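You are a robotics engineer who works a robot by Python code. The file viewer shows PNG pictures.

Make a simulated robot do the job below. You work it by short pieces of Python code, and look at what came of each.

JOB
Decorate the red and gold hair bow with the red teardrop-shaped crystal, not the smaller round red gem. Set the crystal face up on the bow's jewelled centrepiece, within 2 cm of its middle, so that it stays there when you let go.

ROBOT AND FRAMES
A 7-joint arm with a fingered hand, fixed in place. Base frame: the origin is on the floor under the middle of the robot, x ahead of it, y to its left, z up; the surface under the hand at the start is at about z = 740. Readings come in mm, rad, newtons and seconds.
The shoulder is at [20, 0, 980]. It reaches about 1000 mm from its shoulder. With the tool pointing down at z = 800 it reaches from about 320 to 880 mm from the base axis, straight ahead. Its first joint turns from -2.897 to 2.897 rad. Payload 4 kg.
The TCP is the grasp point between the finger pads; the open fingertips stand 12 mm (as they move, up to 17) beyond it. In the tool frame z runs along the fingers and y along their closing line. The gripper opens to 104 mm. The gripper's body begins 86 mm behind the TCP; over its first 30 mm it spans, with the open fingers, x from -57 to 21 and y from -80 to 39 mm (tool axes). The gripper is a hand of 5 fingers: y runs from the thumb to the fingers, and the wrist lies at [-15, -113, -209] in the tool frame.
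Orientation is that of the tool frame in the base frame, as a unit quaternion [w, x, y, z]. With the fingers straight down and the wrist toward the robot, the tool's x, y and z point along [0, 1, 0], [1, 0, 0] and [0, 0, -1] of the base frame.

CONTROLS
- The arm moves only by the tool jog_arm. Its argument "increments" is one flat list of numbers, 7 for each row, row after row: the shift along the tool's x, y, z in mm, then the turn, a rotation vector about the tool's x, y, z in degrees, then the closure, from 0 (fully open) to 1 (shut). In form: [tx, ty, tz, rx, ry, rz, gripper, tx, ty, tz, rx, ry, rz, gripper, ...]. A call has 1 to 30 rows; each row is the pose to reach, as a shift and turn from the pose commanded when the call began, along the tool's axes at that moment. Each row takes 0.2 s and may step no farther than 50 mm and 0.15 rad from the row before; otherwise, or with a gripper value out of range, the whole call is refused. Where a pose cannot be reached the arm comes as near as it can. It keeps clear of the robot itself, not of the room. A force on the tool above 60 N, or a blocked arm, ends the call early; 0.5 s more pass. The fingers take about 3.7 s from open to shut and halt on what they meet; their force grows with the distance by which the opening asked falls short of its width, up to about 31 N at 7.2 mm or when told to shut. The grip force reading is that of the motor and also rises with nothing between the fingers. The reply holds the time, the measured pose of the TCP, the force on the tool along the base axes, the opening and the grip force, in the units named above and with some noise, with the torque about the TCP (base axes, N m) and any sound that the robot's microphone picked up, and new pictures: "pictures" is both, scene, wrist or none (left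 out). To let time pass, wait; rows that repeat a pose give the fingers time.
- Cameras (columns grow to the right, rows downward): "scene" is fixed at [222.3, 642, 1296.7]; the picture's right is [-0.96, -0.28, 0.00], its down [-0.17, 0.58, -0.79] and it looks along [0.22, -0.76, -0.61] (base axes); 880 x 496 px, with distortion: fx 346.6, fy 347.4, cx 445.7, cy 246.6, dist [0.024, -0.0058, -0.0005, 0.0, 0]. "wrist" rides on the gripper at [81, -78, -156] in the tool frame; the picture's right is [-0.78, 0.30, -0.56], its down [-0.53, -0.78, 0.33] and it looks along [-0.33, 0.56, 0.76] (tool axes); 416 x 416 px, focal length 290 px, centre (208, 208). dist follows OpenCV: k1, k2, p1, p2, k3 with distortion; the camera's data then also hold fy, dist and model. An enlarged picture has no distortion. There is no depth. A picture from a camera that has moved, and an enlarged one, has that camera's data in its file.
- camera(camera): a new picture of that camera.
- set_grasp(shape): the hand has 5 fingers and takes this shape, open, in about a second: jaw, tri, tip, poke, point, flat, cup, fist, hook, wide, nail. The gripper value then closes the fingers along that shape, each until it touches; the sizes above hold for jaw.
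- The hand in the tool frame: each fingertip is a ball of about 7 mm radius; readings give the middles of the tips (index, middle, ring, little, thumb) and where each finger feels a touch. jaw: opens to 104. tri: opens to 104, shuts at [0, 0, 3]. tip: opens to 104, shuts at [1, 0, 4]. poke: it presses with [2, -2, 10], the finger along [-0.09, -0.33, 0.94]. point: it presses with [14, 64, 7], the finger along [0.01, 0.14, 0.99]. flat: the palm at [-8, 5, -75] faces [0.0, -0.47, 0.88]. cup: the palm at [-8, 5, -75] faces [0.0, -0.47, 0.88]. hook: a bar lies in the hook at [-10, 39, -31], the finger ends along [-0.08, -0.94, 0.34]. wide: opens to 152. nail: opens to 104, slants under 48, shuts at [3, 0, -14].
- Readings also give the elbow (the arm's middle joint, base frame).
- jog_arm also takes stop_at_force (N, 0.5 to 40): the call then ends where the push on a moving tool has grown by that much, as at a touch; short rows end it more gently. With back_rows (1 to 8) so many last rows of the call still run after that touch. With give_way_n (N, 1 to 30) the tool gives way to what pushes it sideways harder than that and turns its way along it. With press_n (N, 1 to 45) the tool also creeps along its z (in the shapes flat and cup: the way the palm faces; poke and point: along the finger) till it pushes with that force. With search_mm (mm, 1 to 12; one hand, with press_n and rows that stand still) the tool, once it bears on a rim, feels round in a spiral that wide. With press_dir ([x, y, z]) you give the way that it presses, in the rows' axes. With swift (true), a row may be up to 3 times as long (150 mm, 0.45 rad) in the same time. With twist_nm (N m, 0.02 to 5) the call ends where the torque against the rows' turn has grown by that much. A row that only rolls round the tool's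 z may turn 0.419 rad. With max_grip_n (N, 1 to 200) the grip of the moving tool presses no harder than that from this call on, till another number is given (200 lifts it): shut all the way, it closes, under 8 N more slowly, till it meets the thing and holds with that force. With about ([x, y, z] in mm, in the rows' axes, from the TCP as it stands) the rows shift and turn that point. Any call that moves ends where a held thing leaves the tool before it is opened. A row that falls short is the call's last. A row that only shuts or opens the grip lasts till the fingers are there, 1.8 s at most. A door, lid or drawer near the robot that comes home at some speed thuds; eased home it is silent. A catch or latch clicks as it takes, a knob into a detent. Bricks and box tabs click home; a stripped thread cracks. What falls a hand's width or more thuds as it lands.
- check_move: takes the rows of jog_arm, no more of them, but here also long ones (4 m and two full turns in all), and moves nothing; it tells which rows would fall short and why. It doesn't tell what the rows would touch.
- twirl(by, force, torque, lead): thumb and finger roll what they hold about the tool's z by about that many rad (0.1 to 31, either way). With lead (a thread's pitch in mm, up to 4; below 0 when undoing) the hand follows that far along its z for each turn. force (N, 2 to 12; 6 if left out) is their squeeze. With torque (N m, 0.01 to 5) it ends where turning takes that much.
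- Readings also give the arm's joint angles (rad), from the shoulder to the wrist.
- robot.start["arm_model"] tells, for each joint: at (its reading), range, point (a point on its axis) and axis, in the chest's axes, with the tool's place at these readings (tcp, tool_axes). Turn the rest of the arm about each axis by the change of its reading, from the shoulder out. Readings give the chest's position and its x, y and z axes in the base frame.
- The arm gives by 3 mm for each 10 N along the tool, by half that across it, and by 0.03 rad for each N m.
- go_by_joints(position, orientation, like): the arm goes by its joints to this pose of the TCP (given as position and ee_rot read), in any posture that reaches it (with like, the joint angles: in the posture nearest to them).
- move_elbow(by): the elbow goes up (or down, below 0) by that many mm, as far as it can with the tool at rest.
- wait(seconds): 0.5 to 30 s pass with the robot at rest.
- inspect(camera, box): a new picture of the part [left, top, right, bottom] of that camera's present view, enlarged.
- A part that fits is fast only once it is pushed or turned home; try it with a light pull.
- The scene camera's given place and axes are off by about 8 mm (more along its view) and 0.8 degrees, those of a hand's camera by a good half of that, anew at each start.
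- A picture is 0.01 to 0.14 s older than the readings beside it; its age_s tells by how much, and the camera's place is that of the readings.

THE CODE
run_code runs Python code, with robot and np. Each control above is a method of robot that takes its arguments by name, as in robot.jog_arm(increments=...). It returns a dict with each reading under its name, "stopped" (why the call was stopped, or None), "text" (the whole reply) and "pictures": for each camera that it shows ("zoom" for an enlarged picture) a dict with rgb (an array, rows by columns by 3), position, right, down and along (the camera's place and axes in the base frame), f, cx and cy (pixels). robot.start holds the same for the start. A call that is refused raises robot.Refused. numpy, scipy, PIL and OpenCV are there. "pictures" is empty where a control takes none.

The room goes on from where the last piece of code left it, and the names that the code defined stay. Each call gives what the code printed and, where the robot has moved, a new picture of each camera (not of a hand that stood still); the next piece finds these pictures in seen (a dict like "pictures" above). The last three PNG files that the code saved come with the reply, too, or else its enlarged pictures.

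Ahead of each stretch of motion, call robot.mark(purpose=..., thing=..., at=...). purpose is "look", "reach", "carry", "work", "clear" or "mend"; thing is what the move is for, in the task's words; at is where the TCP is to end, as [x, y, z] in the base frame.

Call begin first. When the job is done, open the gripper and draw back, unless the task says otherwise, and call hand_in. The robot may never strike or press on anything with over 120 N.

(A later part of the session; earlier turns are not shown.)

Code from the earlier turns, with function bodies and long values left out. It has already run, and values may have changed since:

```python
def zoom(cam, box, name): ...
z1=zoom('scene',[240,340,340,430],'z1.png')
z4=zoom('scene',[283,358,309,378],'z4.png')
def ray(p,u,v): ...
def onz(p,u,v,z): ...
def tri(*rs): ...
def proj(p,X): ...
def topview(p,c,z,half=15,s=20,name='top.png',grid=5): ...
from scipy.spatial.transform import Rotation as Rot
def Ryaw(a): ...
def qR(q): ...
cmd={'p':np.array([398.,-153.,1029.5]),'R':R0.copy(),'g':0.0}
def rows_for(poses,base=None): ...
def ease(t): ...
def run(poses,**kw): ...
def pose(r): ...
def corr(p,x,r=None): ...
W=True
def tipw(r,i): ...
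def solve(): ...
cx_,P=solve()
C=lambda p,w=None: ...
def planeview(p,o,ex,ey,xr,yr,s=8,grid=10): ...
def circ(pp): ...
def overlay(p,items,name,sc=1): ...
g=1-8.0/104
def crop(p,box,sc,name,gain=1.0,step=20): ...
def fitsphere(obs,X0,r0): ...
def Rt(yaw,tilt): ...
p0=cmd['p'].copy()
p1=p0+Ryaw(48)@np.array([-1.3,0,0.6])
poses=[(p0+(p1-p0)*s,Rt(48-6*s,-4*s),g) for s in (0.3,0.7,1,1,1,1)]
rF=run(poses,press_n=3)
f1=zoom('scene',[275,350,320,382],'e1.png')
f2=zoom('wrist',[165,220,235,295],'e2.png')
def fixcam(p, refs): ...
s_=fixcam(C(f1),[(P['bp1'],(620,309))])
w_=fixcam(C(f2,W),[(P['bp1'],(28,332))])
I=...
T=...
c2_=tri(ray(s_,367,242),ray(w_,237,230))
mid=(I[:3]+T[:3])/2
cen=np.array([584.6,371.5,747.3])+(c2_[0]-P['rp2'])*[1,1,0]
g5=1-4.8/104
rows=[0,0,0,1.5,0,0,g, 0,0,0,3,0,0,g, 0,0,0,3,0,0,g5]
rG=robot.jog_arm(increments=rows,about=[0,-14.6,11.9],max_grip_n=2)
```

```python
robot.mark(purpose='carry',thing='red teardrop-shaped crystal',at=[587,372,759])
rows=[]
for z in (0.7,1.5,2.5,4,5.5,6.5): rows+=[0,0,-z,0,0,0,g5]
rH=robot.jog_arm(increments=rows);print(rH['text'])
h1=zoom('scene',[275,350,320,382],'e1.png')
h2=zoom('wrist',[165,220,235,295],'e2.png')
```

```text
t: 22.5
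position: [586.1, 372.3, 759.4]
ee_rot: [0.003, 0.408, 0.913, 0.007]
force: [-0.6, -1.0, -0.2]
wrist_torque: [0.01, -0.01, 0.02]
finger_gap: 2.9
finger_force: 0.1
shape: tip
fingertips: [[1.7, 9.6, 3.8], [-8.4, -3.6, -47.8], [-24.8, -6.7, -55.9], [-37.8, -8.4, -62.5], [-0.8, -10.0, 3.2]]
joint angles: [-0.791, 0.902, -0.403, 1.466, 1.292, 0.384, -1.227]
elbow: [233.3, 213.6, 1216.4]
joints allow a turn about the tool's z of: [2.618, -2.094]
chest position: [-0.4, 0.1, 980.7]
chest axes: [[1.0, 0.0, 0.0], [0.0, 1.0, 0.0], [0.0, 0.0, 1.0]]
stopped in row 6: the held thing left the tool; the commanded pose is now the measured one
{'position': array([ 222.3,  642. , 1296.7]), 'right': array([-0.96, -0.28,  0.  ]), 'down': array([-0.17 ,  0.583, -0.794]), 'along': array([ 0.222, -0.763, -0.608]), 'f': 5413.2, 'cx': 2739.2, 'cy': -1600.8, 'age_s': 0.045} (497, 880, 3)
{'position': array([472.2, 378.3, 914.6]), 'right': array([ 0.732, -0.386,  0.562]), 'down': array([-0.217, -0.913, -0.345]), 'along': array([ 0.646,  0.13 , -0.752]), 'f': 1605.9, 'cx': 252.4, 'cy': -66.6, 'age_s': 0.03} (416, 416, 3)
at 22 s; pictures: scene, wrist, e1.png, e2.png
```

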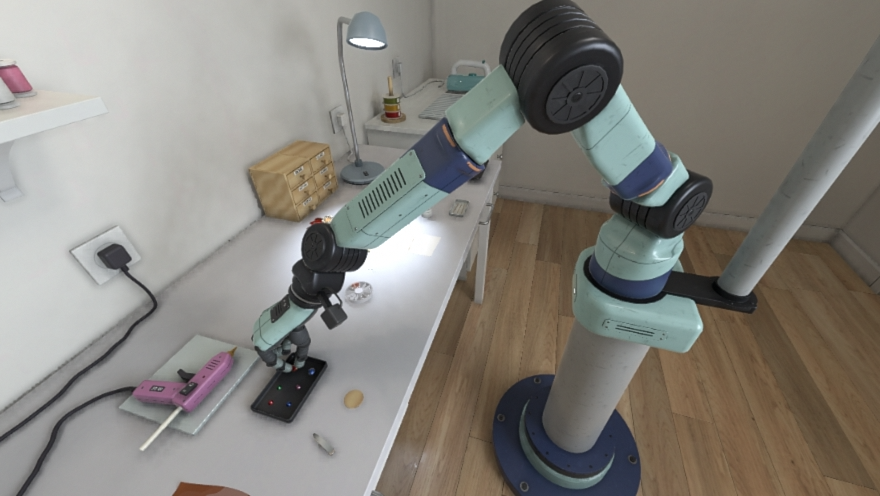

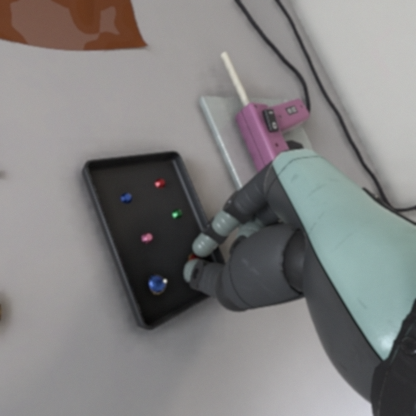

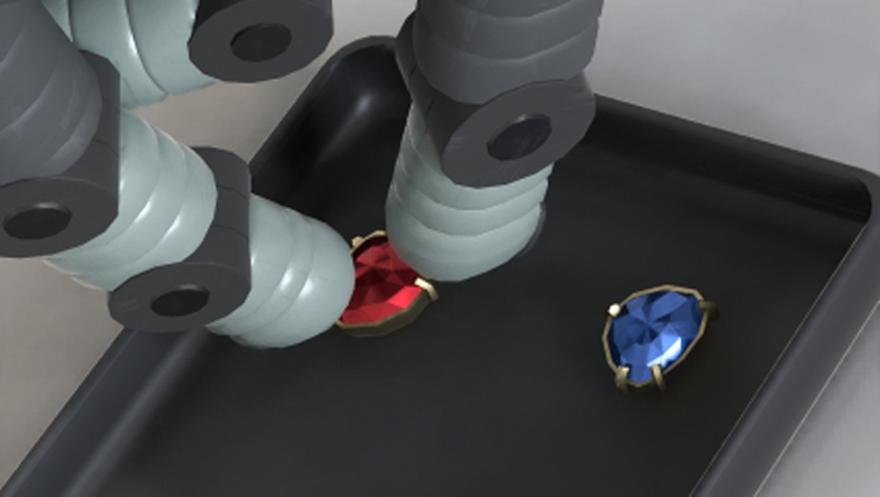

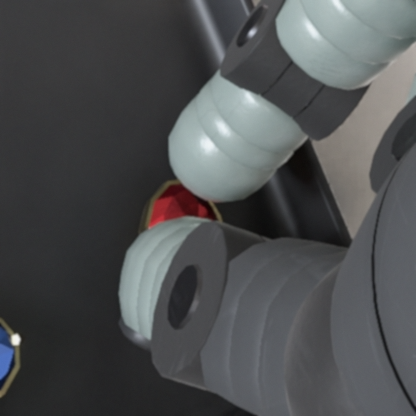

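```python
sh=onz(C(h1),613.5,310,P['bp1'][2])-P['bp1'];print('tray shift',sh)
print('rp2',onz(C(h1),357,242,748.4),'rp4',onz(C(h1),425,286,748.4),'was',onz(C(z4),401,210,748.4),onz(C(z4),475,246,748.4))
topview(C(h1),[584,371],747.3,half=14,s=20,name='t1.png')
def finger_cloud(G):
    d=(19.5-G)/2; pts_=[]
    def caps(a,b,r):
        a=np.array(a,float);b=np.array(b,float)
        u=np.random.RandomState(0).normal(size=(500,3));u/=np.linalg.norm(u,axis=1)[:,None];u=u[u[:,2]>-0.3]
        for t in np.linspace(0,1,12): pts_.append(a+(b-a)*t+r*u)
    def cyl(c,r,h):
        for x in np.linspace(-h,h,9):
            t=np.linspace(0,6.283,40);pts_.append(np.array(c)+np.c_[x+0*t,r*np.cos(t),r*np.sin(t)])
    caps((0,17.2-d,-13.6),(0,33.8-d,-18),7);caps((0,33.8-d,-18),(0,49-d,-37.5),7.3);cyl((0,33.8-d,-18),7,7.5)
    caps((0,-17.2+d,-14.5),(0,-39.6+d,-24.9),8.2);cyl((0,-39.6+d,-24.9),8.5,9)
    return np.vstack(pts_)
FL=743.5
def clear(c,yaw,G=17,tilt=0,cloud=None,gems=None):
    q=(Rt(yaw,tilt)@((cloud if cloud is not None else finger_cloud(G))-[0,0,-6.2]).T).T+[c[0],c[1],FL]
    out={}
    for n,(ax,lo,hi) in {'x+':(0,605+sh[0],607.5+sh[0]),'x-':(0,532+sh[0],534.5+sh[0]),'y-':(1,345.8+sh[1],348.3+sh[1])}.items():
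        dx=np.maximum(np.maximum(lo-q[:,ax],q[:,ax]-hi),0);dz=q[:,2]-753.7
        out[n]=np.where(dz>0,np.hypot(dx,dz),np.where(dx>0,dx,dz)).min()
    for n,(x,y,r,h) in {'green':(588.9,408.5,3,3.7),'pink':(559,398.6,3,3.7),'blue':(552.3,368.8,6,5.3)}.items():
        dx=np.maximum(np.hypot(q[:,0]-x-sh[0],q[:,1]-y-sh[1])-r,0);dz=q[:,2]-FL-h
        out[n]=np.where(dz>0,np.hypot(dx,dz),np.where(dx>0,dx,dz)).min()
    return out
cl=finger_cloud(17)
for yaw in (20,30,40,50,60,70,80,90):
    best=max(((min(clear((x,y),yaw,cloud=cl).values()),x,y) for x in range(564,590,2) for y in range(372,400,2)))
    print(yaw,best,{k:round(v,1) for k,v in clear(best[1:],yaw,cloud=cl).items()})
```

```text
tray shift [0.802 0.408 0.   ]
rp2 [592.086 368.673 748.4  ] rp4 [581.139 371.379 748.4  ] was [589.756 367.981 748.4  ] [579.038 369.575 748.4  ]
20 (-2.6050894902001573, 568, 398) {'x+': -2.6, 'x-': -1.8, 'y-': 25.6, 'green': -1.9, 'pink': -0.2, 'blue': 8.9}
30 (-0.8600574065851561, 568, 392) {'x+': 0.1, 'x-': -0.9, 'y-': 13.3, 'green': -0.7, 'pink': 5.7, 'blue': 0.5}
40 (-0.25214741716672506, 566, 398) {'x+': 4.8, 'x-': -0.3, 'y-': 13.7, 'green': 0.2, 'pink': 2.6, 'blue': 2.7}
50 (0.049811195078132364, 568, 398) {'x+': 6.7, 'x-': 0.2, 'y-': 9.5, 'green': 1.5, 'pink': 3.2, 'blue': 0.0}
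60 (0.2581244115967367, 572, 398) {'x+': 7.6, 'x-': 7.1, 'y-': 6.7, 'green': 1.1, 'pink': 5.2, 'blue': 0.3}
70 (1.9421521897928502, 574, 398) {'x+': 11.3, 'x-': 15.2, 'y-': 5.1, 'green': 1.9, 'pink': 7.9, 'blue': 2.1}
80 (4.483579505491113, 574, 398) {'x+': 17.6, 'x-': 22.3, 'y-': 4.7, 'green': 4.5, 'pink': 9.8, 'blue': 5.1}
90 (5.401645962677217, 574, 398) {'x+': 22.8, 'x-': 29.7, 'y-': 5.4, 'green': 7.1, 'pink': 11.0, 'blue': 8.7}
at 22 s; pictures: t1.png
```

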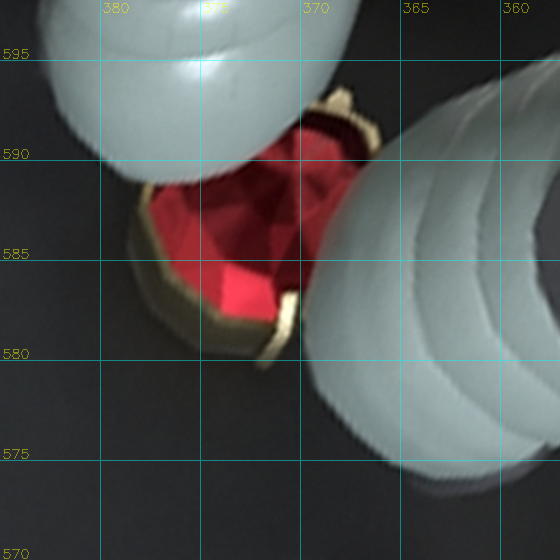

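```python
for c in [(574,388),(574,391),(576,391),(572,391),(574,394)]:
    for yaw in (75,85): print(c,yaw,{k:round(v,1) for k,v in clear(c,yaw,cloud=cl).items()})
cmd.update(p=np.array([586.3,372.3,759.4]),R=qR(rH['ee_rot']),g=g5)
cen=np.array([587.2,372.3]); dst=np.array([574,392.])
u=(dst-cen)/np.linalg.norm(dst-cen)
st=cen-2.2*u; en=dst-2.6*u
robot.mark(purpose='mend',thing='red teardrop-shaped crystal',at=[float(en[0]),float(en[1]),754.6])
Rr=Rt(41,-1)
poses=[(np.r_[st,758.5],Rr,g5),(np.r_[st,756.5],Rr,g5),(np.r_[st,755.3],Rr,g5),(np.r_[st,754.7],Rr,g5)]
for d in (0.8,2,3.5,5.5,7.5,9): poses.append((np.r_[st+u*d,754.7],Rr,g5))
rI=run(poses)
i1=zoom('scene',[272,354,317,386],'e1.png')
i2=zoom('wrist',[140,205,235,305],'e2.png')
```

```text
(574, 388) 75 {'x+': 14.4, 'x-': 18.6, 'y-': 0.0, 'green': 1.9, 'pink': 9.3, 'blue': 2.7}
(574, 388) 85 {'x+': 20.9, 'x-': 26.0, 'y-': 0.0, 'green': 5.1, 'pink': 6.9, 'blue': 5.8}
(574, 391) 75 {'x+': 14.4, 'x-': 18.6, 'y-': 0.6, 'green': 2.0, 'pink': 10.2, 'blue': 2.9}
(574, 391) 85 {'x+': 20.9, 'x-': 26.0, 'y-': 0.6, 'green': 5.0, 'pink': 8.0, 'blue': 6.0}
(576, 391) 75 {'x+': 12.4, 'x-': 20.6, 'y-': 0.6, 'green': 0.5, 'pink': 12.1, 'blue': 4.5}
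(576, 391) 85 {'x+': 18.9, 'x-': 28.0, 'y-': 0.6, 'green': 3.2, 'pink': 9.7, 'blue': 7.9}
(572, 391) 75 {'x+': 16.4, 'x-': 16.7, 'y-': 0.6, 'green': 3.8, 'pink': 8.5, 'blue': 1.4}
(572, 391) 85 {'x+': 22.9, 'x-': 24.0, 'y-': 0.6, 'green': 6.8, 'pink': 6.4, 'blue': 4.1}
(574, 394) 75 {'x+': 14.4, 'x-': 18.6, 'y-': 2.0, 'green': 2.4, 'pink': 11.5, 'blue': 3.0}
(574, 394) 85 {'x+': 20.9, 'x-': 26.0, 'y-': 2.1, 'green': 5.0, 'pink': 9.5, 'blue': 6.3}
t: 24.9
position: [583.7, 377.5, 754.9]
ee_rot: [0.003, 0.414, 0.91, 0.008]
force: [0.5, -0.2, -0.9]
wrist_torque: [-0.01, 0.02, 0.01]
finger_gap: 6.2
finger_force: 0.1
shape: tip
fingertips: [[1.4, 9.5, 3.8], [-9.3, -4.2, -46.8], [-25.0, -7.6, -55.3], [-36.0, -8.1, -61.6], [-0.8, -10.0, 3.2]]
joint angles: [-0.803, 0.909, -0.4, 1.468, 1.293, 0.361, -1.206]
elbow: [229.5, 215.7, 1212.1]
joints allow a turn about the tool's z of: [2.443, -2.094]
chest position: [-0.4, 0.1, 980.7]
chest axes: [[1.0, 0.0, 0.0], [0.0, 1.0, 0.0], [0.0, 0.0, 1.0]]
{'position': array([ 222.3,  642. , 1296.7]), 'right': array([-0.96, -0.28,  0.  ]), 'down': array([-0.17 ,  0.583, -0.794]), 'along': array([ 0.222, -0.763, -0.608]), 'f': 5413.2, 'cx': 2784.7, 'cy': -1661.8, 'age_s': 0.055} (497, 880, 3)
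{'position': array([469. , 386.5, 910. ]), 'right': array([ 0.726, -0.397,  0.562]), 'down': array([-0.231, -0.91 , -0.346]), 'along': array([ 0.648,  0.121, -0.752]), 'f': 1204.5, 'cx': 293.3, 'cy': 12.5, 'age_s': 0.04} (416, 416, 3)
at 25 s; pictures: scene, wrist, e1.png, e2.png
```

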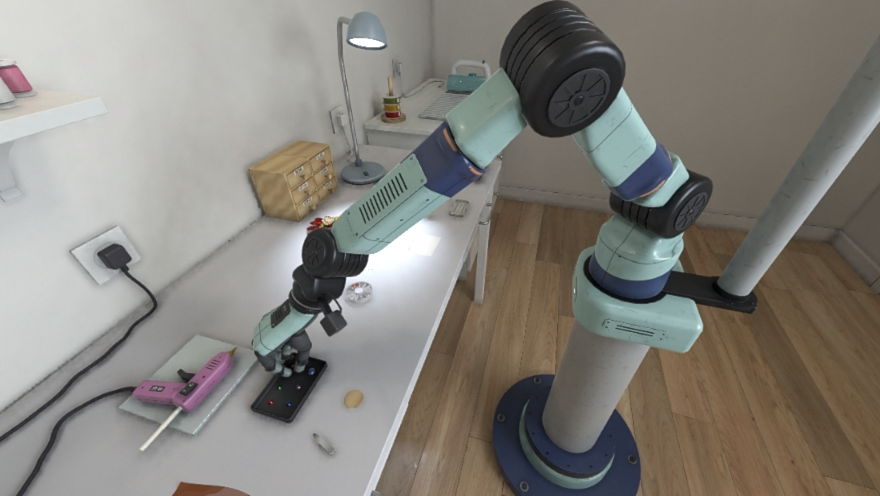

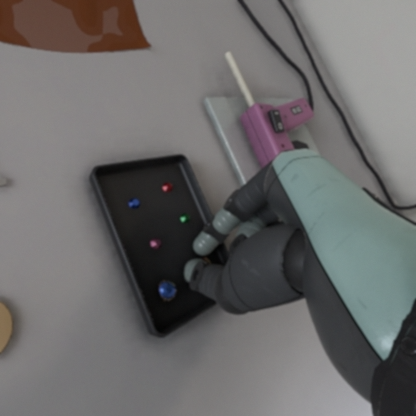

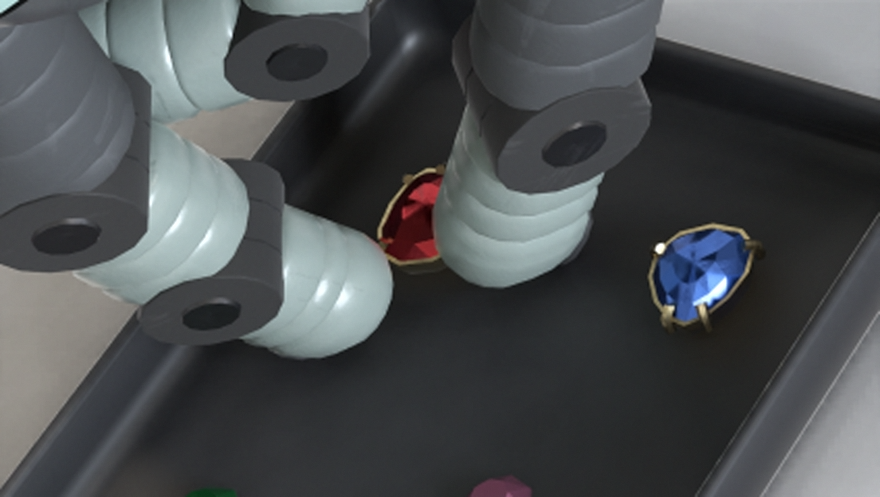

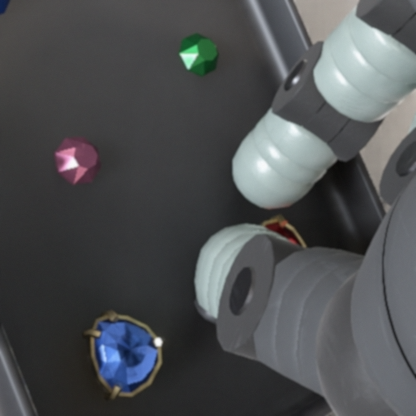

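```python
print('tray shift',onz(C(i1),659,248.5,P['bp1'][2])-P['bp1'])
print('rp2',onz(C(i1),408,178,748.4),'rp1',onz(C(i1),383,247,748.0),'was',onz(C(z4),376,279,748.0))
topview(C(i1),[584,374],747.3,half=16,s=18,name='t1.png');
```

```text
tray shift [0.839 0.352 0.   ]
rp2 [591.723 368.159 748.4  ] rp1 [589.214 376.411 748.   ] was [587.331 376.042 748.   ]
at 25 s; pictures: t1.png
```

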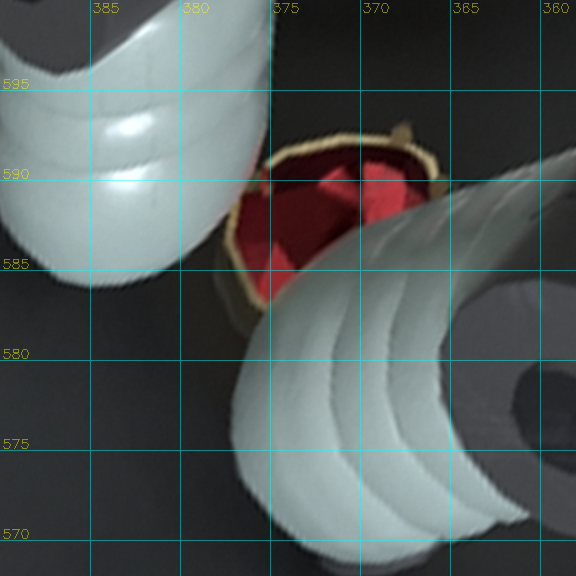

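```python
cen=np.array([586.9,371.4]); dst=np.array([574,394.])
u=(dst-cen)/np.linalg.norm(dst-cen)
st=cen-1.0*u
robot.mark(purpose='mend',thing='red teardrop-shaped crystal',at=[float(st[0]),float(st[1]),756.0])
g0=1-0.3/104
p0=cmd['p'][:2].copy()
poses=[(np.r_[p0+(st-p0)*0.15,758],Rr,g5),(np.r_[p0+(st-p0)*0.6,760],Rr,g0),(np.r_[st,759.5],Rr,g0)]
for z in (758.5,757.8,757.3,756.9,756.5,756.1,755.7,755.3,754.9,754.5): poses.append((np.r_[st,z],Rr,g0))
rJ=run(poses,stop_at_force=1.5)
j1=zoom('scene',[272,354,317,386],'e1.png')
j2=zoom('wrist',[140,205,235,305],'e2.png')
```

```text
t: 27.5
position: [586.3, 369.8, 758.3]
ee_rot: [0.004, 0.416, 0.909, 0.008]
force: [0.4, 0.4, 0.9]
wrist_torque: [-0.01, -0.04, 0.01]
finger_gap: 0.1
finger_force: 2.1
shape: tip
fingertips: [[1.8, 3.9, 3.5], [-9.4, -4.2, -51.5], [-25.1, -6.6, -59.2], [-36.4, -6.9, -64.9], [0.0, -8.2, 3.3]]
joint angles: [-0.787, 0.904, -0.398, 1.47, 1.29, 0.368, -1.215]
elbow: [233.0, 212.0, 1216.8]
joints allow a turn about the tool's z of: [2.618, -2.094]
chest position: [-0.4, 0.1, 980.7]
chest axes: [[1.0, 0.0, 0.0], [0.0, 1.0, 0.0], [0.0, 0.0, 1.0]]
stopped in row 10: the force on the tool changed by as much as was asked; the commanded pose now lies on the row's line, as far along as the tool got
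{'position': array([ 222.3,  642. , 1296.7]), 'right': array([-0.96, -0.28,  0.  ]), 'down': array([-0.17 ,  0.583, -0.794]), 'along': array([ 0.222, -0.763, -0.608]), 'f': 5413.2, 'cx': 2784.7, 'cy': -1661.8, 'age_s': 0.032} (497, 880, 3)
{'position': array([472.8, 379.4, 912.2]), 'right': array([ 0.725, -0.397,  0.562]), 'down': array([-0.231, -0.91 , -0.345]), 'along': array([ 0.649,  0.121, -0.751]), 'f': 1204.5, 'cx': 293.3, 'cy': 12.5, 'age_s': 0.05} (416, 416, 3)
at 28 s; pictures: scene, wrist, e1.png, e2.png
```

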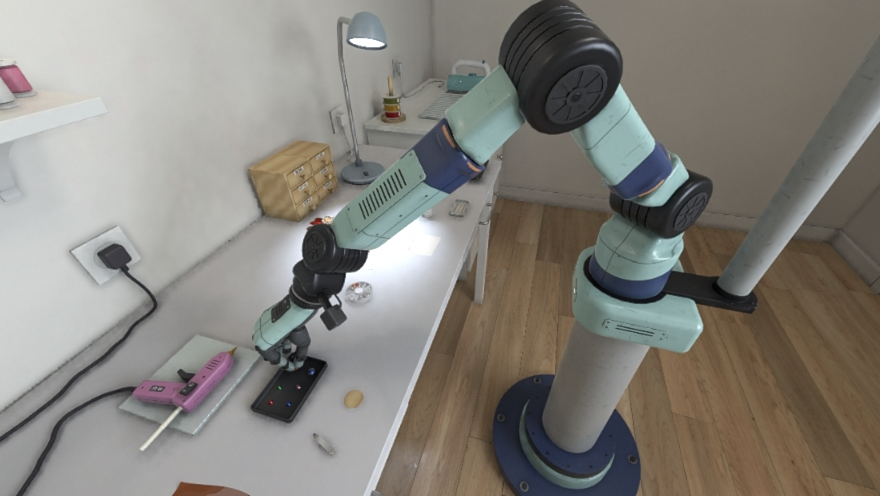

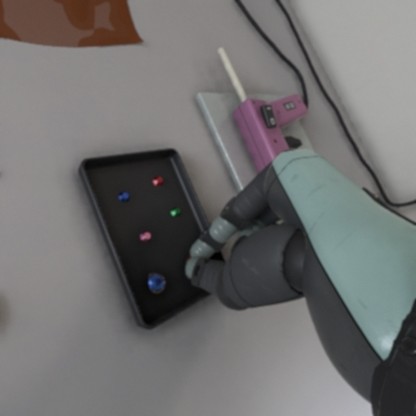

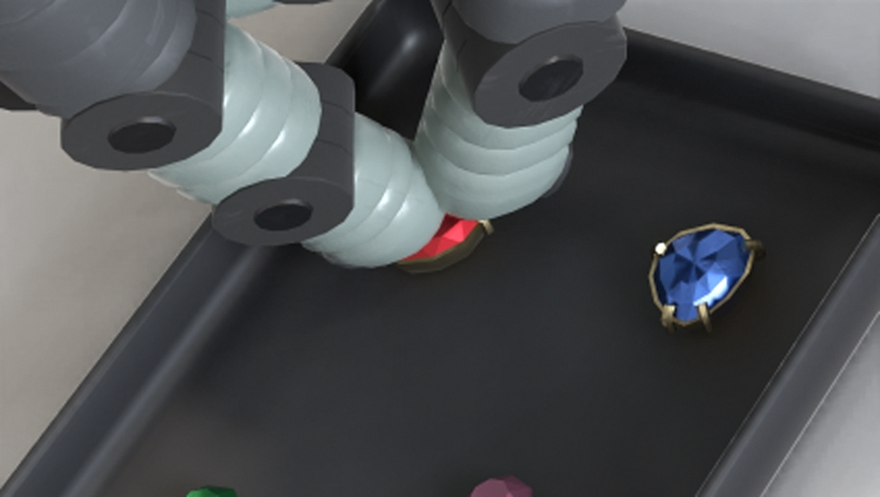

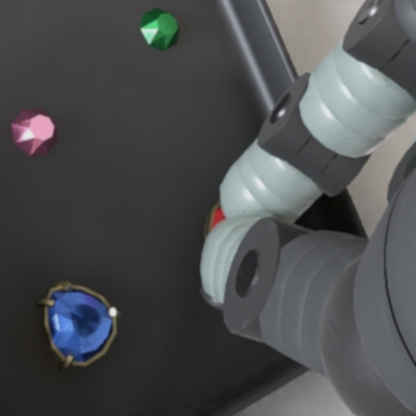

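```python
cmd['p']=np.r_[st,757.5]
st2=st+(Rr@np.array([-0.6,2.6,0]))[:2]
en=st2+(dst-cen)
robot.mark(purpose='mend',thing='red teardrop-shaped crystal',at=[float(en[0]),float(en[1]),756.5])
poses=[(np.r_[st2,757.5],Rr,g0),(np.r_[st2,757.3],Rr,g0),(np.r_[st2,757.2],Rr,g0)]
for d in (0.5,1.5,3,5,7,8.5): poses.append((np.r_[st2+u*d,757.2],Rr,g0))
rK=run(poses,press_n=1.5)
k1=zoom('scene',[272,354,317,386],'e1.png')
k2=zoom('wrist',[140,205,235,305],'e2.png')
```

```text
t: 30.0
position: [584.5, 377.8, 756.9]
ee_rot: [0.004, 0.416, 0.909, 0.008]
force: [0.1, 1.6, 0.3]
wrist_torque: [0.0, 0.0, -0.02]
finger_gap: 0.1
finger_force: 2.3
shape: tip
fingertips: [[1.8, 3.9, 3.5], [-9.4, -4.2, -51.5], [-25.1, -6.6, -59.2], [-36.4, -6.9, -64.9], [0.0, -8.2, 3.3]]
joint angles: [-0.801, 0.913, -0.401, 1.457, 1.279, 0.363, -1.189]
elbow: [231.3, 219.5, 1214.3]
joints allow a turn about the tool's z of: [2.443, -2.094]
chest position: [-0.4, 0.1, 980.7]
chest axes: [[1.0, 0.0, 0.0], [0.0, 1.0, 0.0], [0.0, 0.0, 1.0]]
{'position': array([ 222.3,  642. , 1296.7]), 'right': array([-0.96, -0.28,  0.  ]), 'down': array([-0.17 ,  0.583, -0.794]), 'along': array([ 0.222, -0.763, -0.608]), 'f': 5413.2, 'cx': 2784.7, 'cy': -1661.8, 'age_s': 0.045} (497, 880, 3)
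{'position': array([470.9, 387.5, 909.9]), 'right': array([ 0.725, -0.399,  0.561]), 'down': array([-0.232, -0.909, -0.346]), 'along': array([ 0.648,  0.121, -0.752]), 'f': 1204.5, 'cx': 293.3, 'cy': 12.5, 'age_s': 0.03} (416, 416, 3)
at 30 s; pictures: scene, wrist, e1.png, e2.png
```

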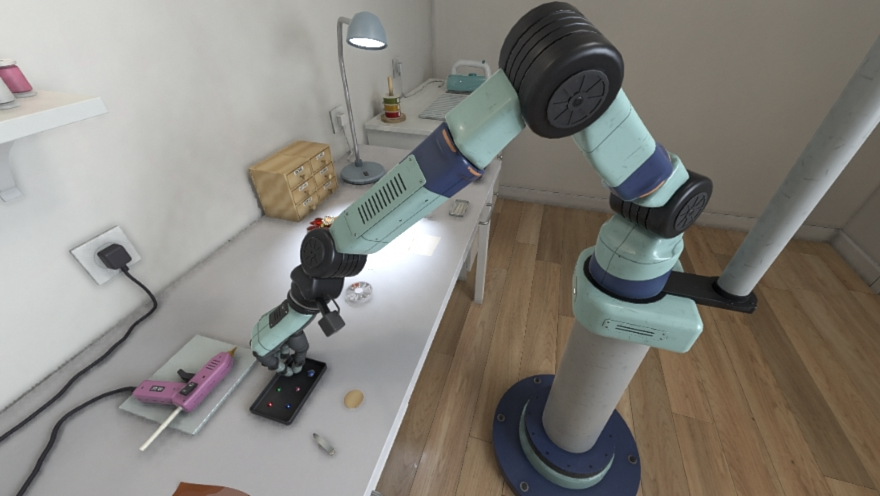

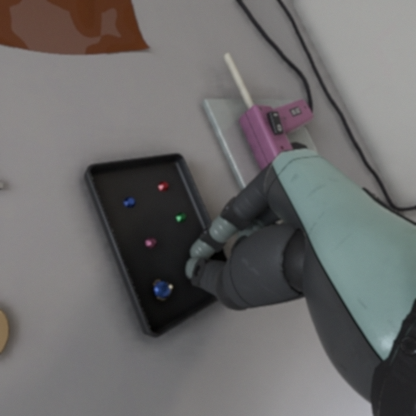

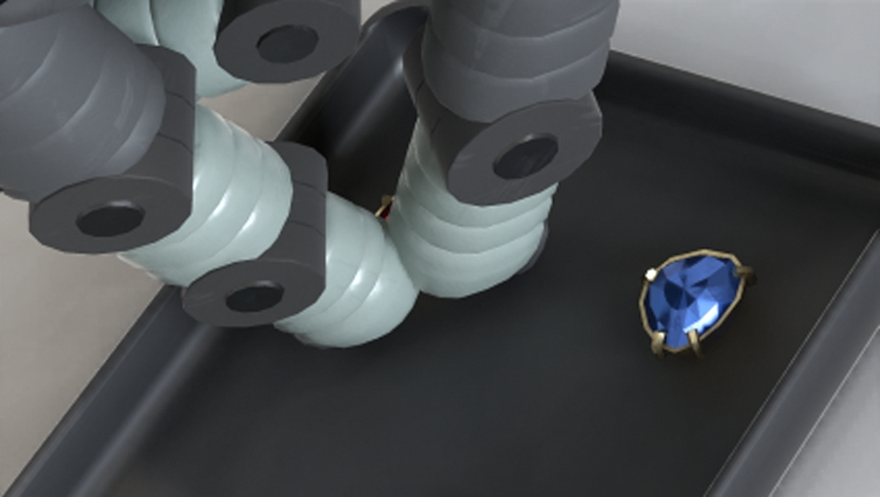

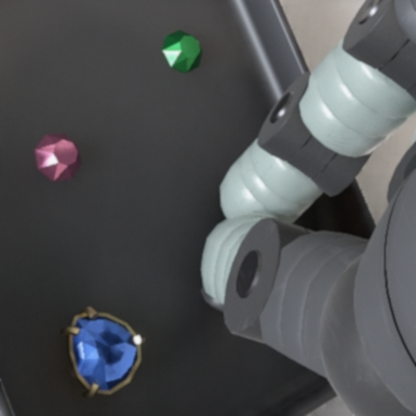

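```python
print('tray shift',onz(C(k1),650.5,273.5,P['bp1'][2])-P['bp1'],'rp2?',onz(C(k1),386,201,748.4))
print('mat corner',onz(C(z1),285,73,745),'nozzle',onz(C(z1),147,36,760))
cmd['p']=np.r_[cmd['p'][:2],756.3]
p0=cmd['p'].copy(); p1=np.array([604.3,326.1,772.])
poses=[(p0+[0,0,4],Rr,g0),(p0+[0,0,11],Rr,g0)]
N=14
for i in range(1,N+1):
    s=ease(i/N)
    poses.append((np.r_[p0[:2]+(p1-p0)[:2]*s,772],Rt(41+69*s,-1+2*s),g0+(0.45-g0)*i/N))
print(robot.check_move(increments=rows_for(poses))['text'])
robot.mark(purpose='mend',thing='red teardrop-shaped crystal',at=[604.3,326.1,772])
rL=run(poses)
l1=zoom('scene',[272,335,327,386],'e1.png')
l2=zoom('wrist',[150,160,250,260],'e2.png')
```

```text
tray shift [-0.087  3.381  0.   ] rp2? [592.289 371.435 748.4  ]
mat corner [663.702 359.942 745.   ] nozzle [705.414 368.353 760.   ]
every row is in reach
fingertips at the last pose, as now bent (base frame): [[601.0, 329.0, 768.0], [613.0, 326.0, 823.0], [629.0, 329.0, 831.0], [640.0, 333.0, 837.0], [607.0, 318.0, 769.0]]
t: 33.9
position: [603.3, 325.8, 770.6]
ee_rot: [0.002, -0.173, 0.985, -0.007]
force: [0.0, 0.4, -0.5]
wrist_torque: [0.01, 0.0, -0.03]
finger_gap: 55.6
finger_force: 0.1
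shape: tip
fingertips: [[0.2, 34.5, 3.7], [-8.8, -3.9, -46.5], [-24.4, -6.6, -56.0], [-36.2, -8.3, -61.6], [0.4, -35.9, 2.7]]
joint angles: [-0.457, 1.1, -0.248, 0.96, 0.908, 1.265, -1.946]
elbow: [325.4, 149.9, 1151.7]
joints allow a turn about the tool's z of: [3.84, -0.873]
chest position: [-0.4, 0.1, 980.7]
chest axes: [[1.0, 0.0, 0.0], [0.0, 1.0, 0.0], [0.0, 0.0, 1.0]]
{'position': array([ 222.3,  642. , 1296.7]), 'right': array([-0.96, -0.28,  0.  ]), 'down': array([-0.17 ,  0.583, -0.794]), 'along': array([ 0.222, -0.763, -0.608]), 'f': 3401.4, 'cx': 1865.5, 'cy': -860.2, 'age_s': 0.051} (497, 880, 3)
{'position': array([551.3, 227.2, 928.1]), 'right': array([0.625, 0.55 , 0.554]), 'down': array([ 0.77 , -0.552, -0.32 ]), 'along': array([ 0.13 ,  0.626, -0.768]), 'f': 1204.5, 'cx': 241.3, 'cy': 199.7, 'age_s': 0.036} (416, 416, 3)
at 34 s; pictures: scene, wrist, e1.png, e2.png
```

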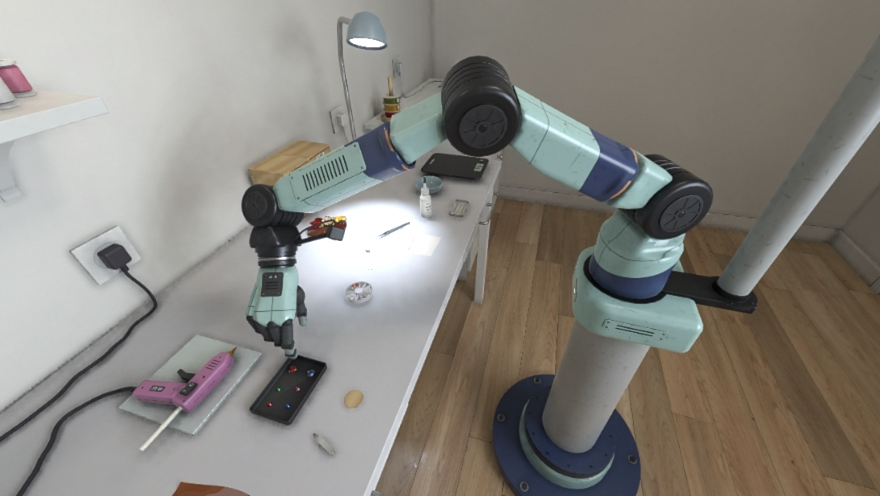

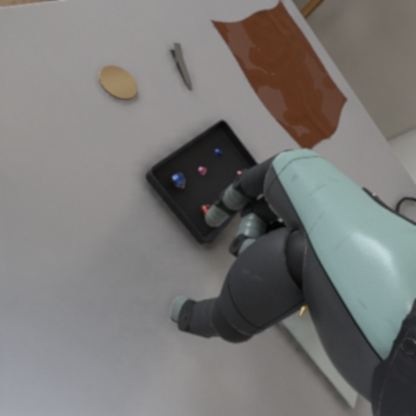

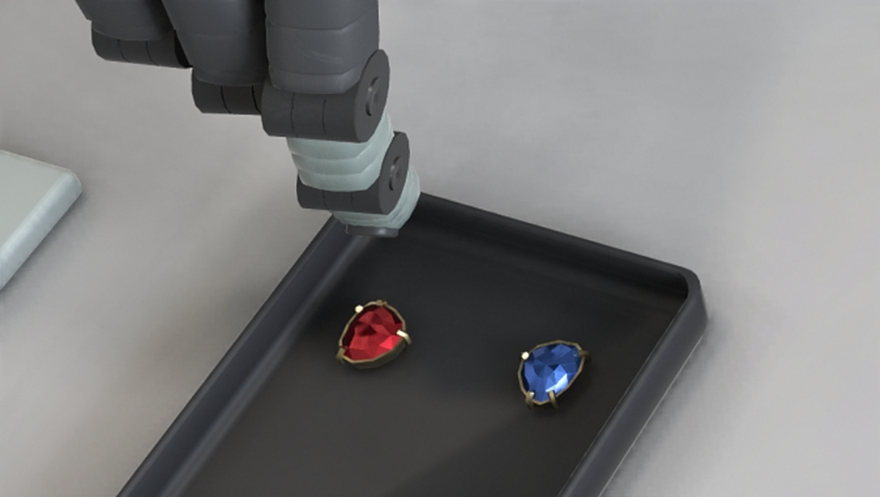

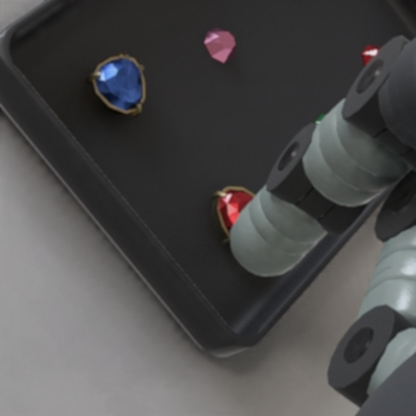

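```python
l3=zoom('scene',[245,345,335,430],'e1.png')
topview(C(l1),[587,370],747.3,half=25,s=12,name='t1.png')
topview(C(l3),[572,400],747,half=60,s=6,name='t2.png',grid=10)
pL,RL=pose(rL)
print('index',tipw(rL,0),'thumb',tipw(rL,4))
print(fitsphere([(C(l1),[(417,175),(420,190),(414,208),(402,224)]),(C(l2,W),[(234,222),(230,240),(238,262),(262,276),(287,271),(303,256)])],tipw(rL,0),7))
X,e=tri(ray(C(l1),395,171),ray(C(l2,W),289,157));print('DIP',RL.T@(X-pL),e)
print('blue',tri(ray(C(l1),525,355),ray(C(l2,W),139,108)),'red',tri(ray(C(l1),401,334),ray(C(l2,W),220,195)))
for z in (760,762): print('nail ends',onz(C(l1),347,234,z),onz(C(l1),398,237,z))
```

```text
{'position': array([ 222.3,  642. , 1296.7]), 'right': array([-0.96, -0.28,  0.  ]), 'down': array([-0.17 ,  0.583, -0.794]), 'along': array([ 0.222, -0.763, -0.608]), 'f': 2045.4, 'cx': 1351.1, 'cy': -574.7, 'age_s': 0.051} (497, 880, 3)
index [591.381 358.115 766.401] thumb [615.173 291.88  768.419]
(array([589.91 , 358.794, 766.848,   6.351]), 0.9352245501592833)
DIP [  9.882  42.087 -12.325] [array([0.7, 0.3, 0.4]), array([-0.7, -0.3, -0.4])]
blue (array([557.453, 370.428, 747.962]), [array([0.6, 0.3, 0.2]), array([-0.6, -0.3, -0.2])]) red (array([581.283, 372.908, 747.629]), [array([0.8, 0.3, 0.4]), array([-0.8, -0.3, -0.4])])
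nail ends [596.187 364.218 760.   ] [586.91  362.148 760.   ]
nail ends [594.796 365.245 762.   ] [585.554 363.183 762.   ]
at 34 s; pictures: e1.png, t1.png, t2.png
```

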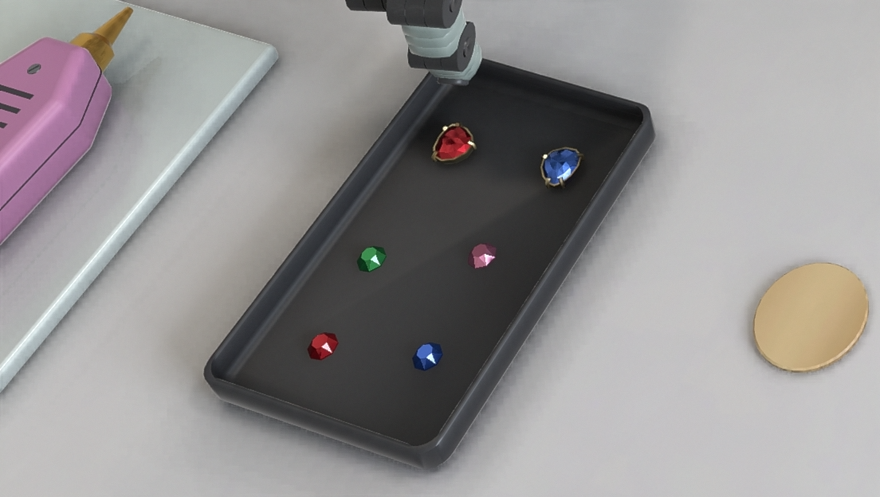

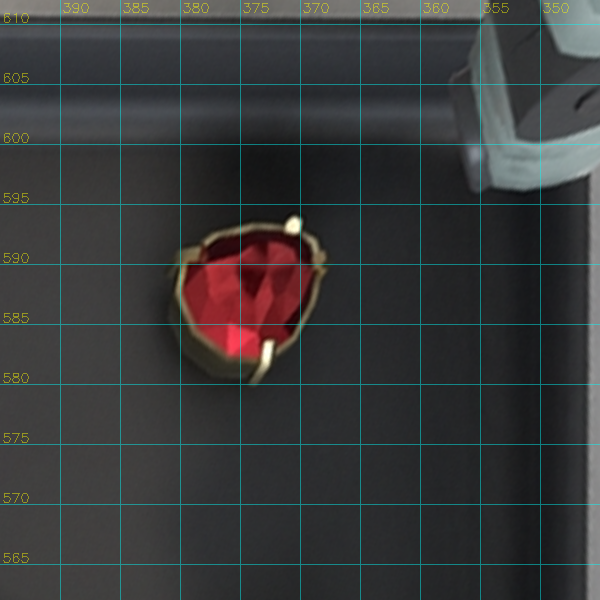

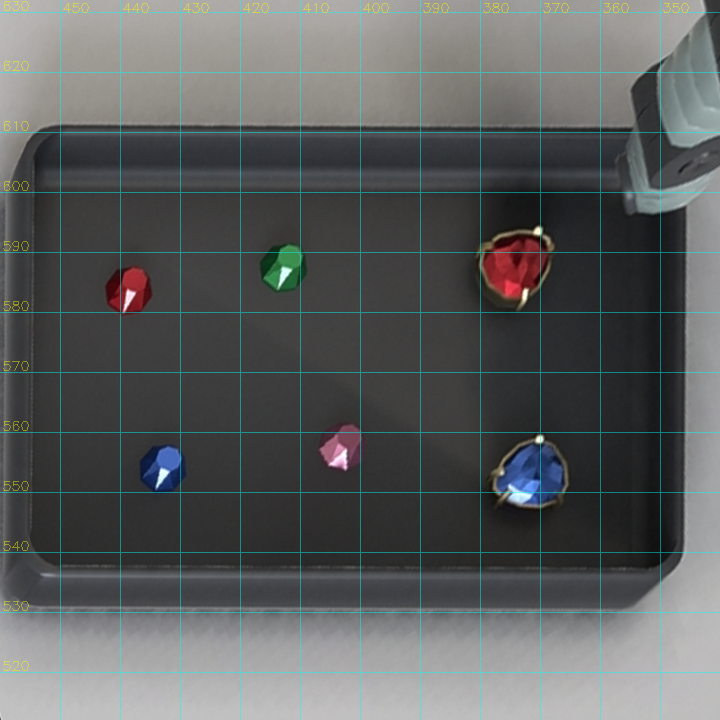

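```python
cmd['p']=np.array([603.6,325.9,770.7]); Rp=cmd['R'].copy(); gp=cmd['g']
u=np.array([np.cos(np.radians(112)),np.sin(np.radians(112))])
st=np.array([603.8,327.6])
robot.mark(purpose='mend',thing='red teardrop-shaped crystal',at=[594.4,350.8,755.3])
poses=[(np.r_[st,z],Rp,gp) for z in (769,765.5,761.5,758,756,755.3)]
for d in (0.7,2.5,5,7.5,10,11.5): poses.append((np.r_[st+u*d,755.3],Rp,gp))
rM=run(poses,stop_at_force=4)
m1=zoom('scene',[265,345,325,400],'e1.png')
topview(C(m1),[580,380],747.3,half=35,s=9,name='t1.png');
```

```text
t: 36.6
position: [600.0, 337.2, 755.3]
ee_rot: [0.003, -0.173, 0.985, -0.007]
force: [-1.8, -0.3, 0.6]
wrist_torque: [-0.01, 0.0, 0.0]
finger_gap: 55.6
finger_force: 0.0
shape: tip
fingertips: [[0.2, 34.5, 3.7], [-8.8, -3.9, -46.5], [-24.4, -6.6, -56.0], [-36.2, -8.3, -61.6], [0.4, -35.9, 2.7]]
joint angles: [-0.469, 1.124, -0.234, 0.955, 0.909, 1.236, -1.943]
elbow: [324.7, 155.0, 1144.5]
joints allow a turn about the tool's z of: [3.84, -0.873]
chest position: [-0.4, 0.1, 980.7]
chest axes: [[1.0, 0.0, 0.0], [0.0, 1.0, 0.0], [0.0, 0.0, 1.0]]
{'position': array([ 222.3,  642. , 1296.7]), 'right': array([-0.96, -0.28,  0.  ]), 'down': array([-0.17 ,  0.583, -0.794]), 'along': array([ 0.222, -0.763, -0.608]), 'f': 3157.7, 'cx': 1803.0, 'cy': -888.7, 'age_s': 0.027} (497, 880, 3)
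at 37 s; pictures: scene, wrist, e1.png, t1.png
```

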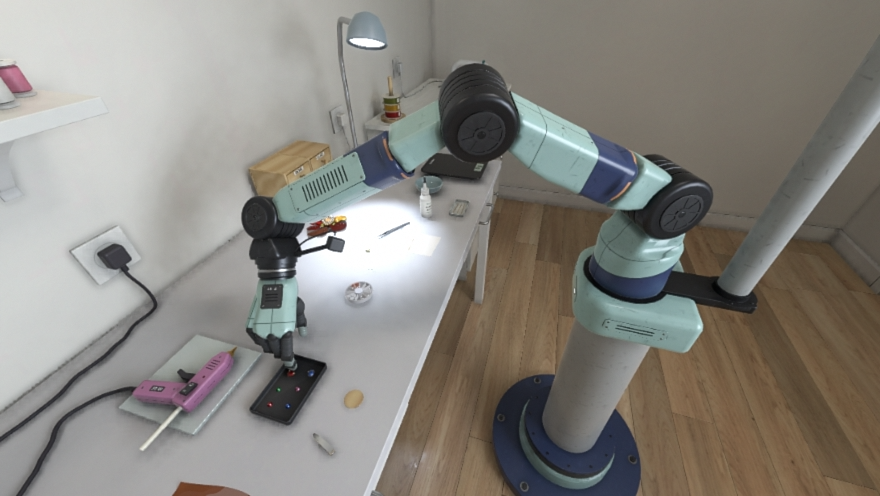

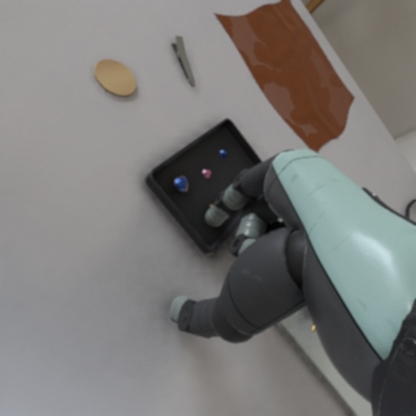

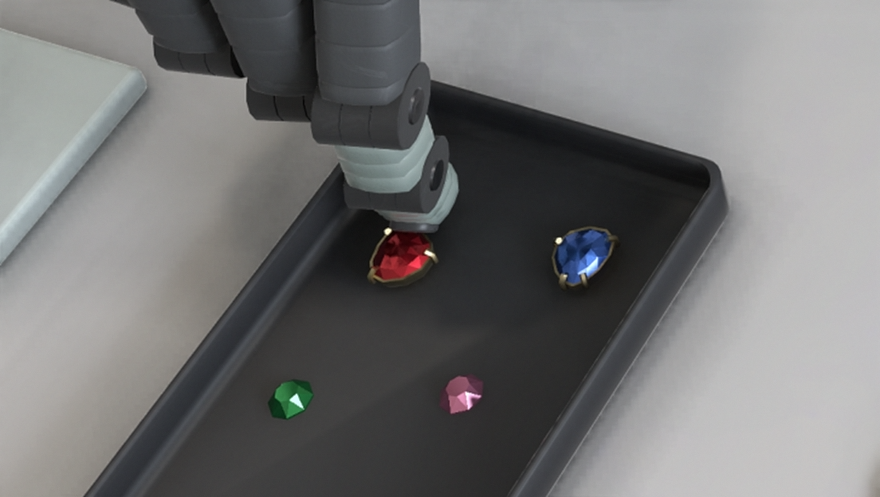

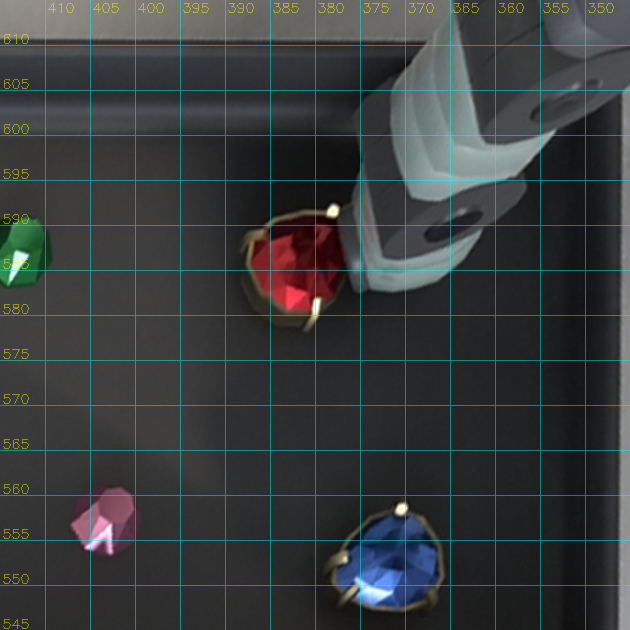

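```python
nail0=cmd['p']+Rp@np.array([0,40,0])
poses=[];pos=nail0.copy();last=0
for d in (1,3,5.5,8.5,11.5,14.5,17,18.7,19.5):
    s=d/19.5; a=np.radians(116+8*s)
    pos=pos+(d-last)*np.array([np.cos(a),np.sin(a),0]);last=d
    R=Rt(110+7*min(1,s*1.5),1)
    poses.append((pos-R@np.array([0,40,0]),R,gp))
print(poses[-1][0]);print(robot.check_move(increments=rows_for(poses))['text'])
robot.mark(purpose='mend',thing='red teardrop-shaped crystal',at=[float(v) for v in poses[-1][0]])
rN=run(poses,stop_at_force=4)
n1=zoom('scene',[262,350,322,410],'e1.png')
topview(C(n1),[575,395],747.3,half=35,s=9,name='t1.png');
```

```text
[594.08  356.997 755.3  ]
every row is in reach
fingertips at the last pose, as now bent (base frame): [[578.0, 388.0, 752.0], [604.0, 358.0, 803.0], [619.0, 363.0, 812.0], [629.0, 367.0, 819.0], [611.0, 325.0, 754.0]]
t: 38.8
position: [593.7, 357.1, 756.6]
ee_rot: [0.004, -0.236, 0.972, -0.007]
force: [0.4, -0.2, 0.7]
wrist_torque: [0.0, 0.03, 0.02]
finger_gap: 55.6
finger_force: 0.1
shape: tip
fingertips: [[0.2, 34.5, 3.7], [-8.8, -3.9, -46.5], [-24.4, -6.6, -56.0], [-36.2, -8.3, -61.6], [0.4, -35.9, 2.7]]
joint angles: [-0.485, 1.166, -0.216, 0.864, 0.866, 1.312, -1.974]
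elbow: [330.7, 163.6, 1127.1]
joints allow a turn about the tool's z of: [3.84, -0.698]
chest position: [-0.4, 0.1, 980.7]
chest axes: [[1.0, 0.0, 0.0], [0.0, 1.0, 0.0], [0.0, 0.0, 1.0]]
{'position': array([ 222.3,  642. , 1296.7]), 'right': array([-0.96, -0.28,  0.  ]), 'down': array([-0.17 ,  0.583, -0.794]), 'along': array([ 0.222, -0.763, -0.608]), 'f': 2895.3, 'cx': 1714.4, 'cy': -855.6, 'age_s': 0.038} (497, 880, 3)
at 39 s; pictures: scene, wrist, e1.png, t1.png
```

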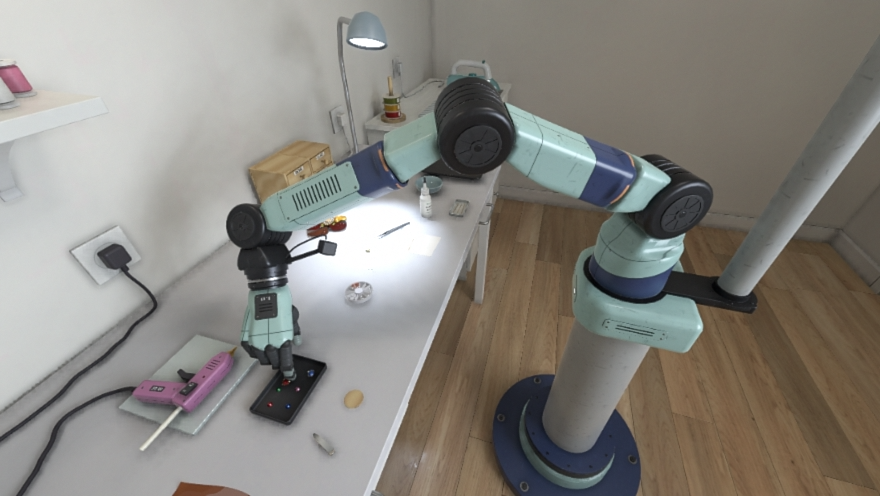

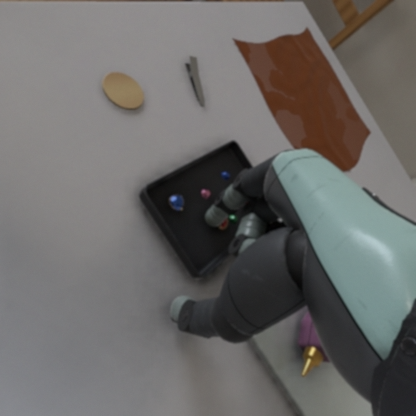

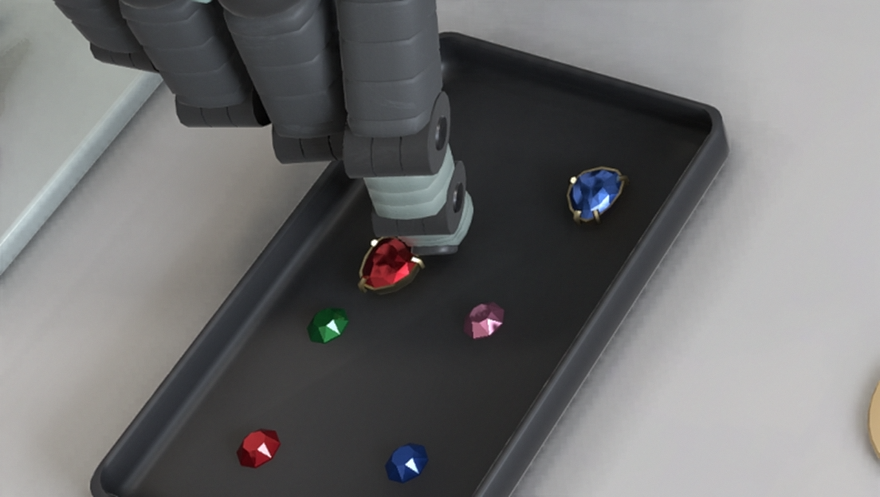

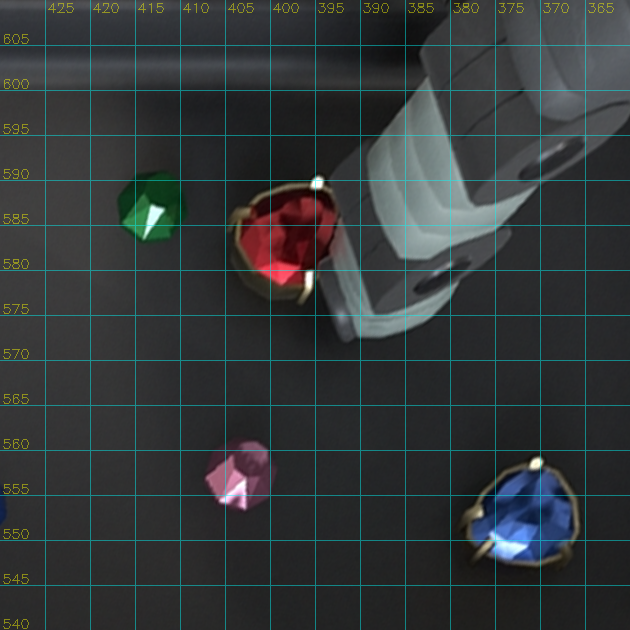

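```python
sh=onz(C(n1),573,180,P['bp1'][2])-P['bp1'];print(sh)
for G in (13,17):
  cl=finger_cloud(G)
  for yaw in (90,95,100,105,110,115,120):
    print(G,yaw,{k:round(v,1) for k,v in clear((583.8,398.4),yaw,cloud=cl).items()})
n2=zoom('wrist',[185,175,255,245],'e2.png')
```

```text
[-0.174  3.475  0.   ]
13 90 {'x+': 12.0, 'x-': 40.5, 'y-': 4.8, 'green': -2.9, 'pink': 17.3, 'blue': 18.5}
13 95 {'x+': 8.6, 'x-': 38.7, 'y-': 4.4, 'green': -2.1, 'pink': 16.2, 'blue': 20.4}
13 100 {'x+': 5.2, 'x-': 35.6, 'y-': 4.1, 'green': -0.9, 'pink': 15.0, 'blue': 22.1}
13 105 {'x+': 2.2, 'x-': 32.5, 'y-': 4.2, 'green': -0.2, 'pink': 13.8, 'blue': 23.5}
13 110 {'x+': 0.0, 'x-': 29.6, 'y-': 4.5, 'green': 0.7, 'pink': 12.7, 'blue': 24.7}
13 115 {'x+': 0.0, 'x-': 26.8, 'y-': 5.0, 'green': 1.8, 'pink': 11.5, 'blue': 25.9}
13 120 {'x+': 0.0, 'x-': 24.3, 'y-': 5.9, 'green': 2.8, 'pink': 10.3, 'blue': 27.1}
17 90 {'x+': 12.0, 'x-': 40.5, 'y-': 3.4, 'green': -2.1, 'pink': 18.1, 'blue': 18.4}
17 95 {'x+': 8.4, 'x-': 38.6, 'y-': 3.0, 'green': -1.8, 'pink': 16.9, 'blue': 20.2}
17 100 {'x+': 4.9, 'x-': 35.2, 'y-': 2.8, 'green': -0.9, 'pink': 15.6, 'blue': 21.9}
17 105 {'x+': 1.7, 'x-': 32.0, 'y-': 2.8, 'green': 0.4, 'pink': 14.3, 'blue': 23.4}
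17 110 {'x+': 0.0, 'x-': 28.9, 'y-': 3.1, 'green': 1.4, 'pink': 12.9, 'blue': 24.8}
17 115 {'x+': 0.0, 'x-': 26.0, 'y-': 3.7, 'green': 2.5, 'pink': 11.6, 'blue': 26.1}
17 120 {'x+': -0.8, 'x-': 23.3, 'y-': 4.4, 'green': 3.6, 'pink': 10.2, 'blue': 27.5}
{'position': array([556.3, 252.5, 913.8]), 'right': array([0.548, 0.626, 0.554]), 'down': array([ 0.835, -0.45 , -0.317]), 'along': array([ 0.05 ,  0.637, -0.769]), 'f': 1720.7, 'cx': 136.7, 'cy': 196.1, 'age_s': 0.056} (416, 416, 3)
at 39 s; pictures: e2.png
```

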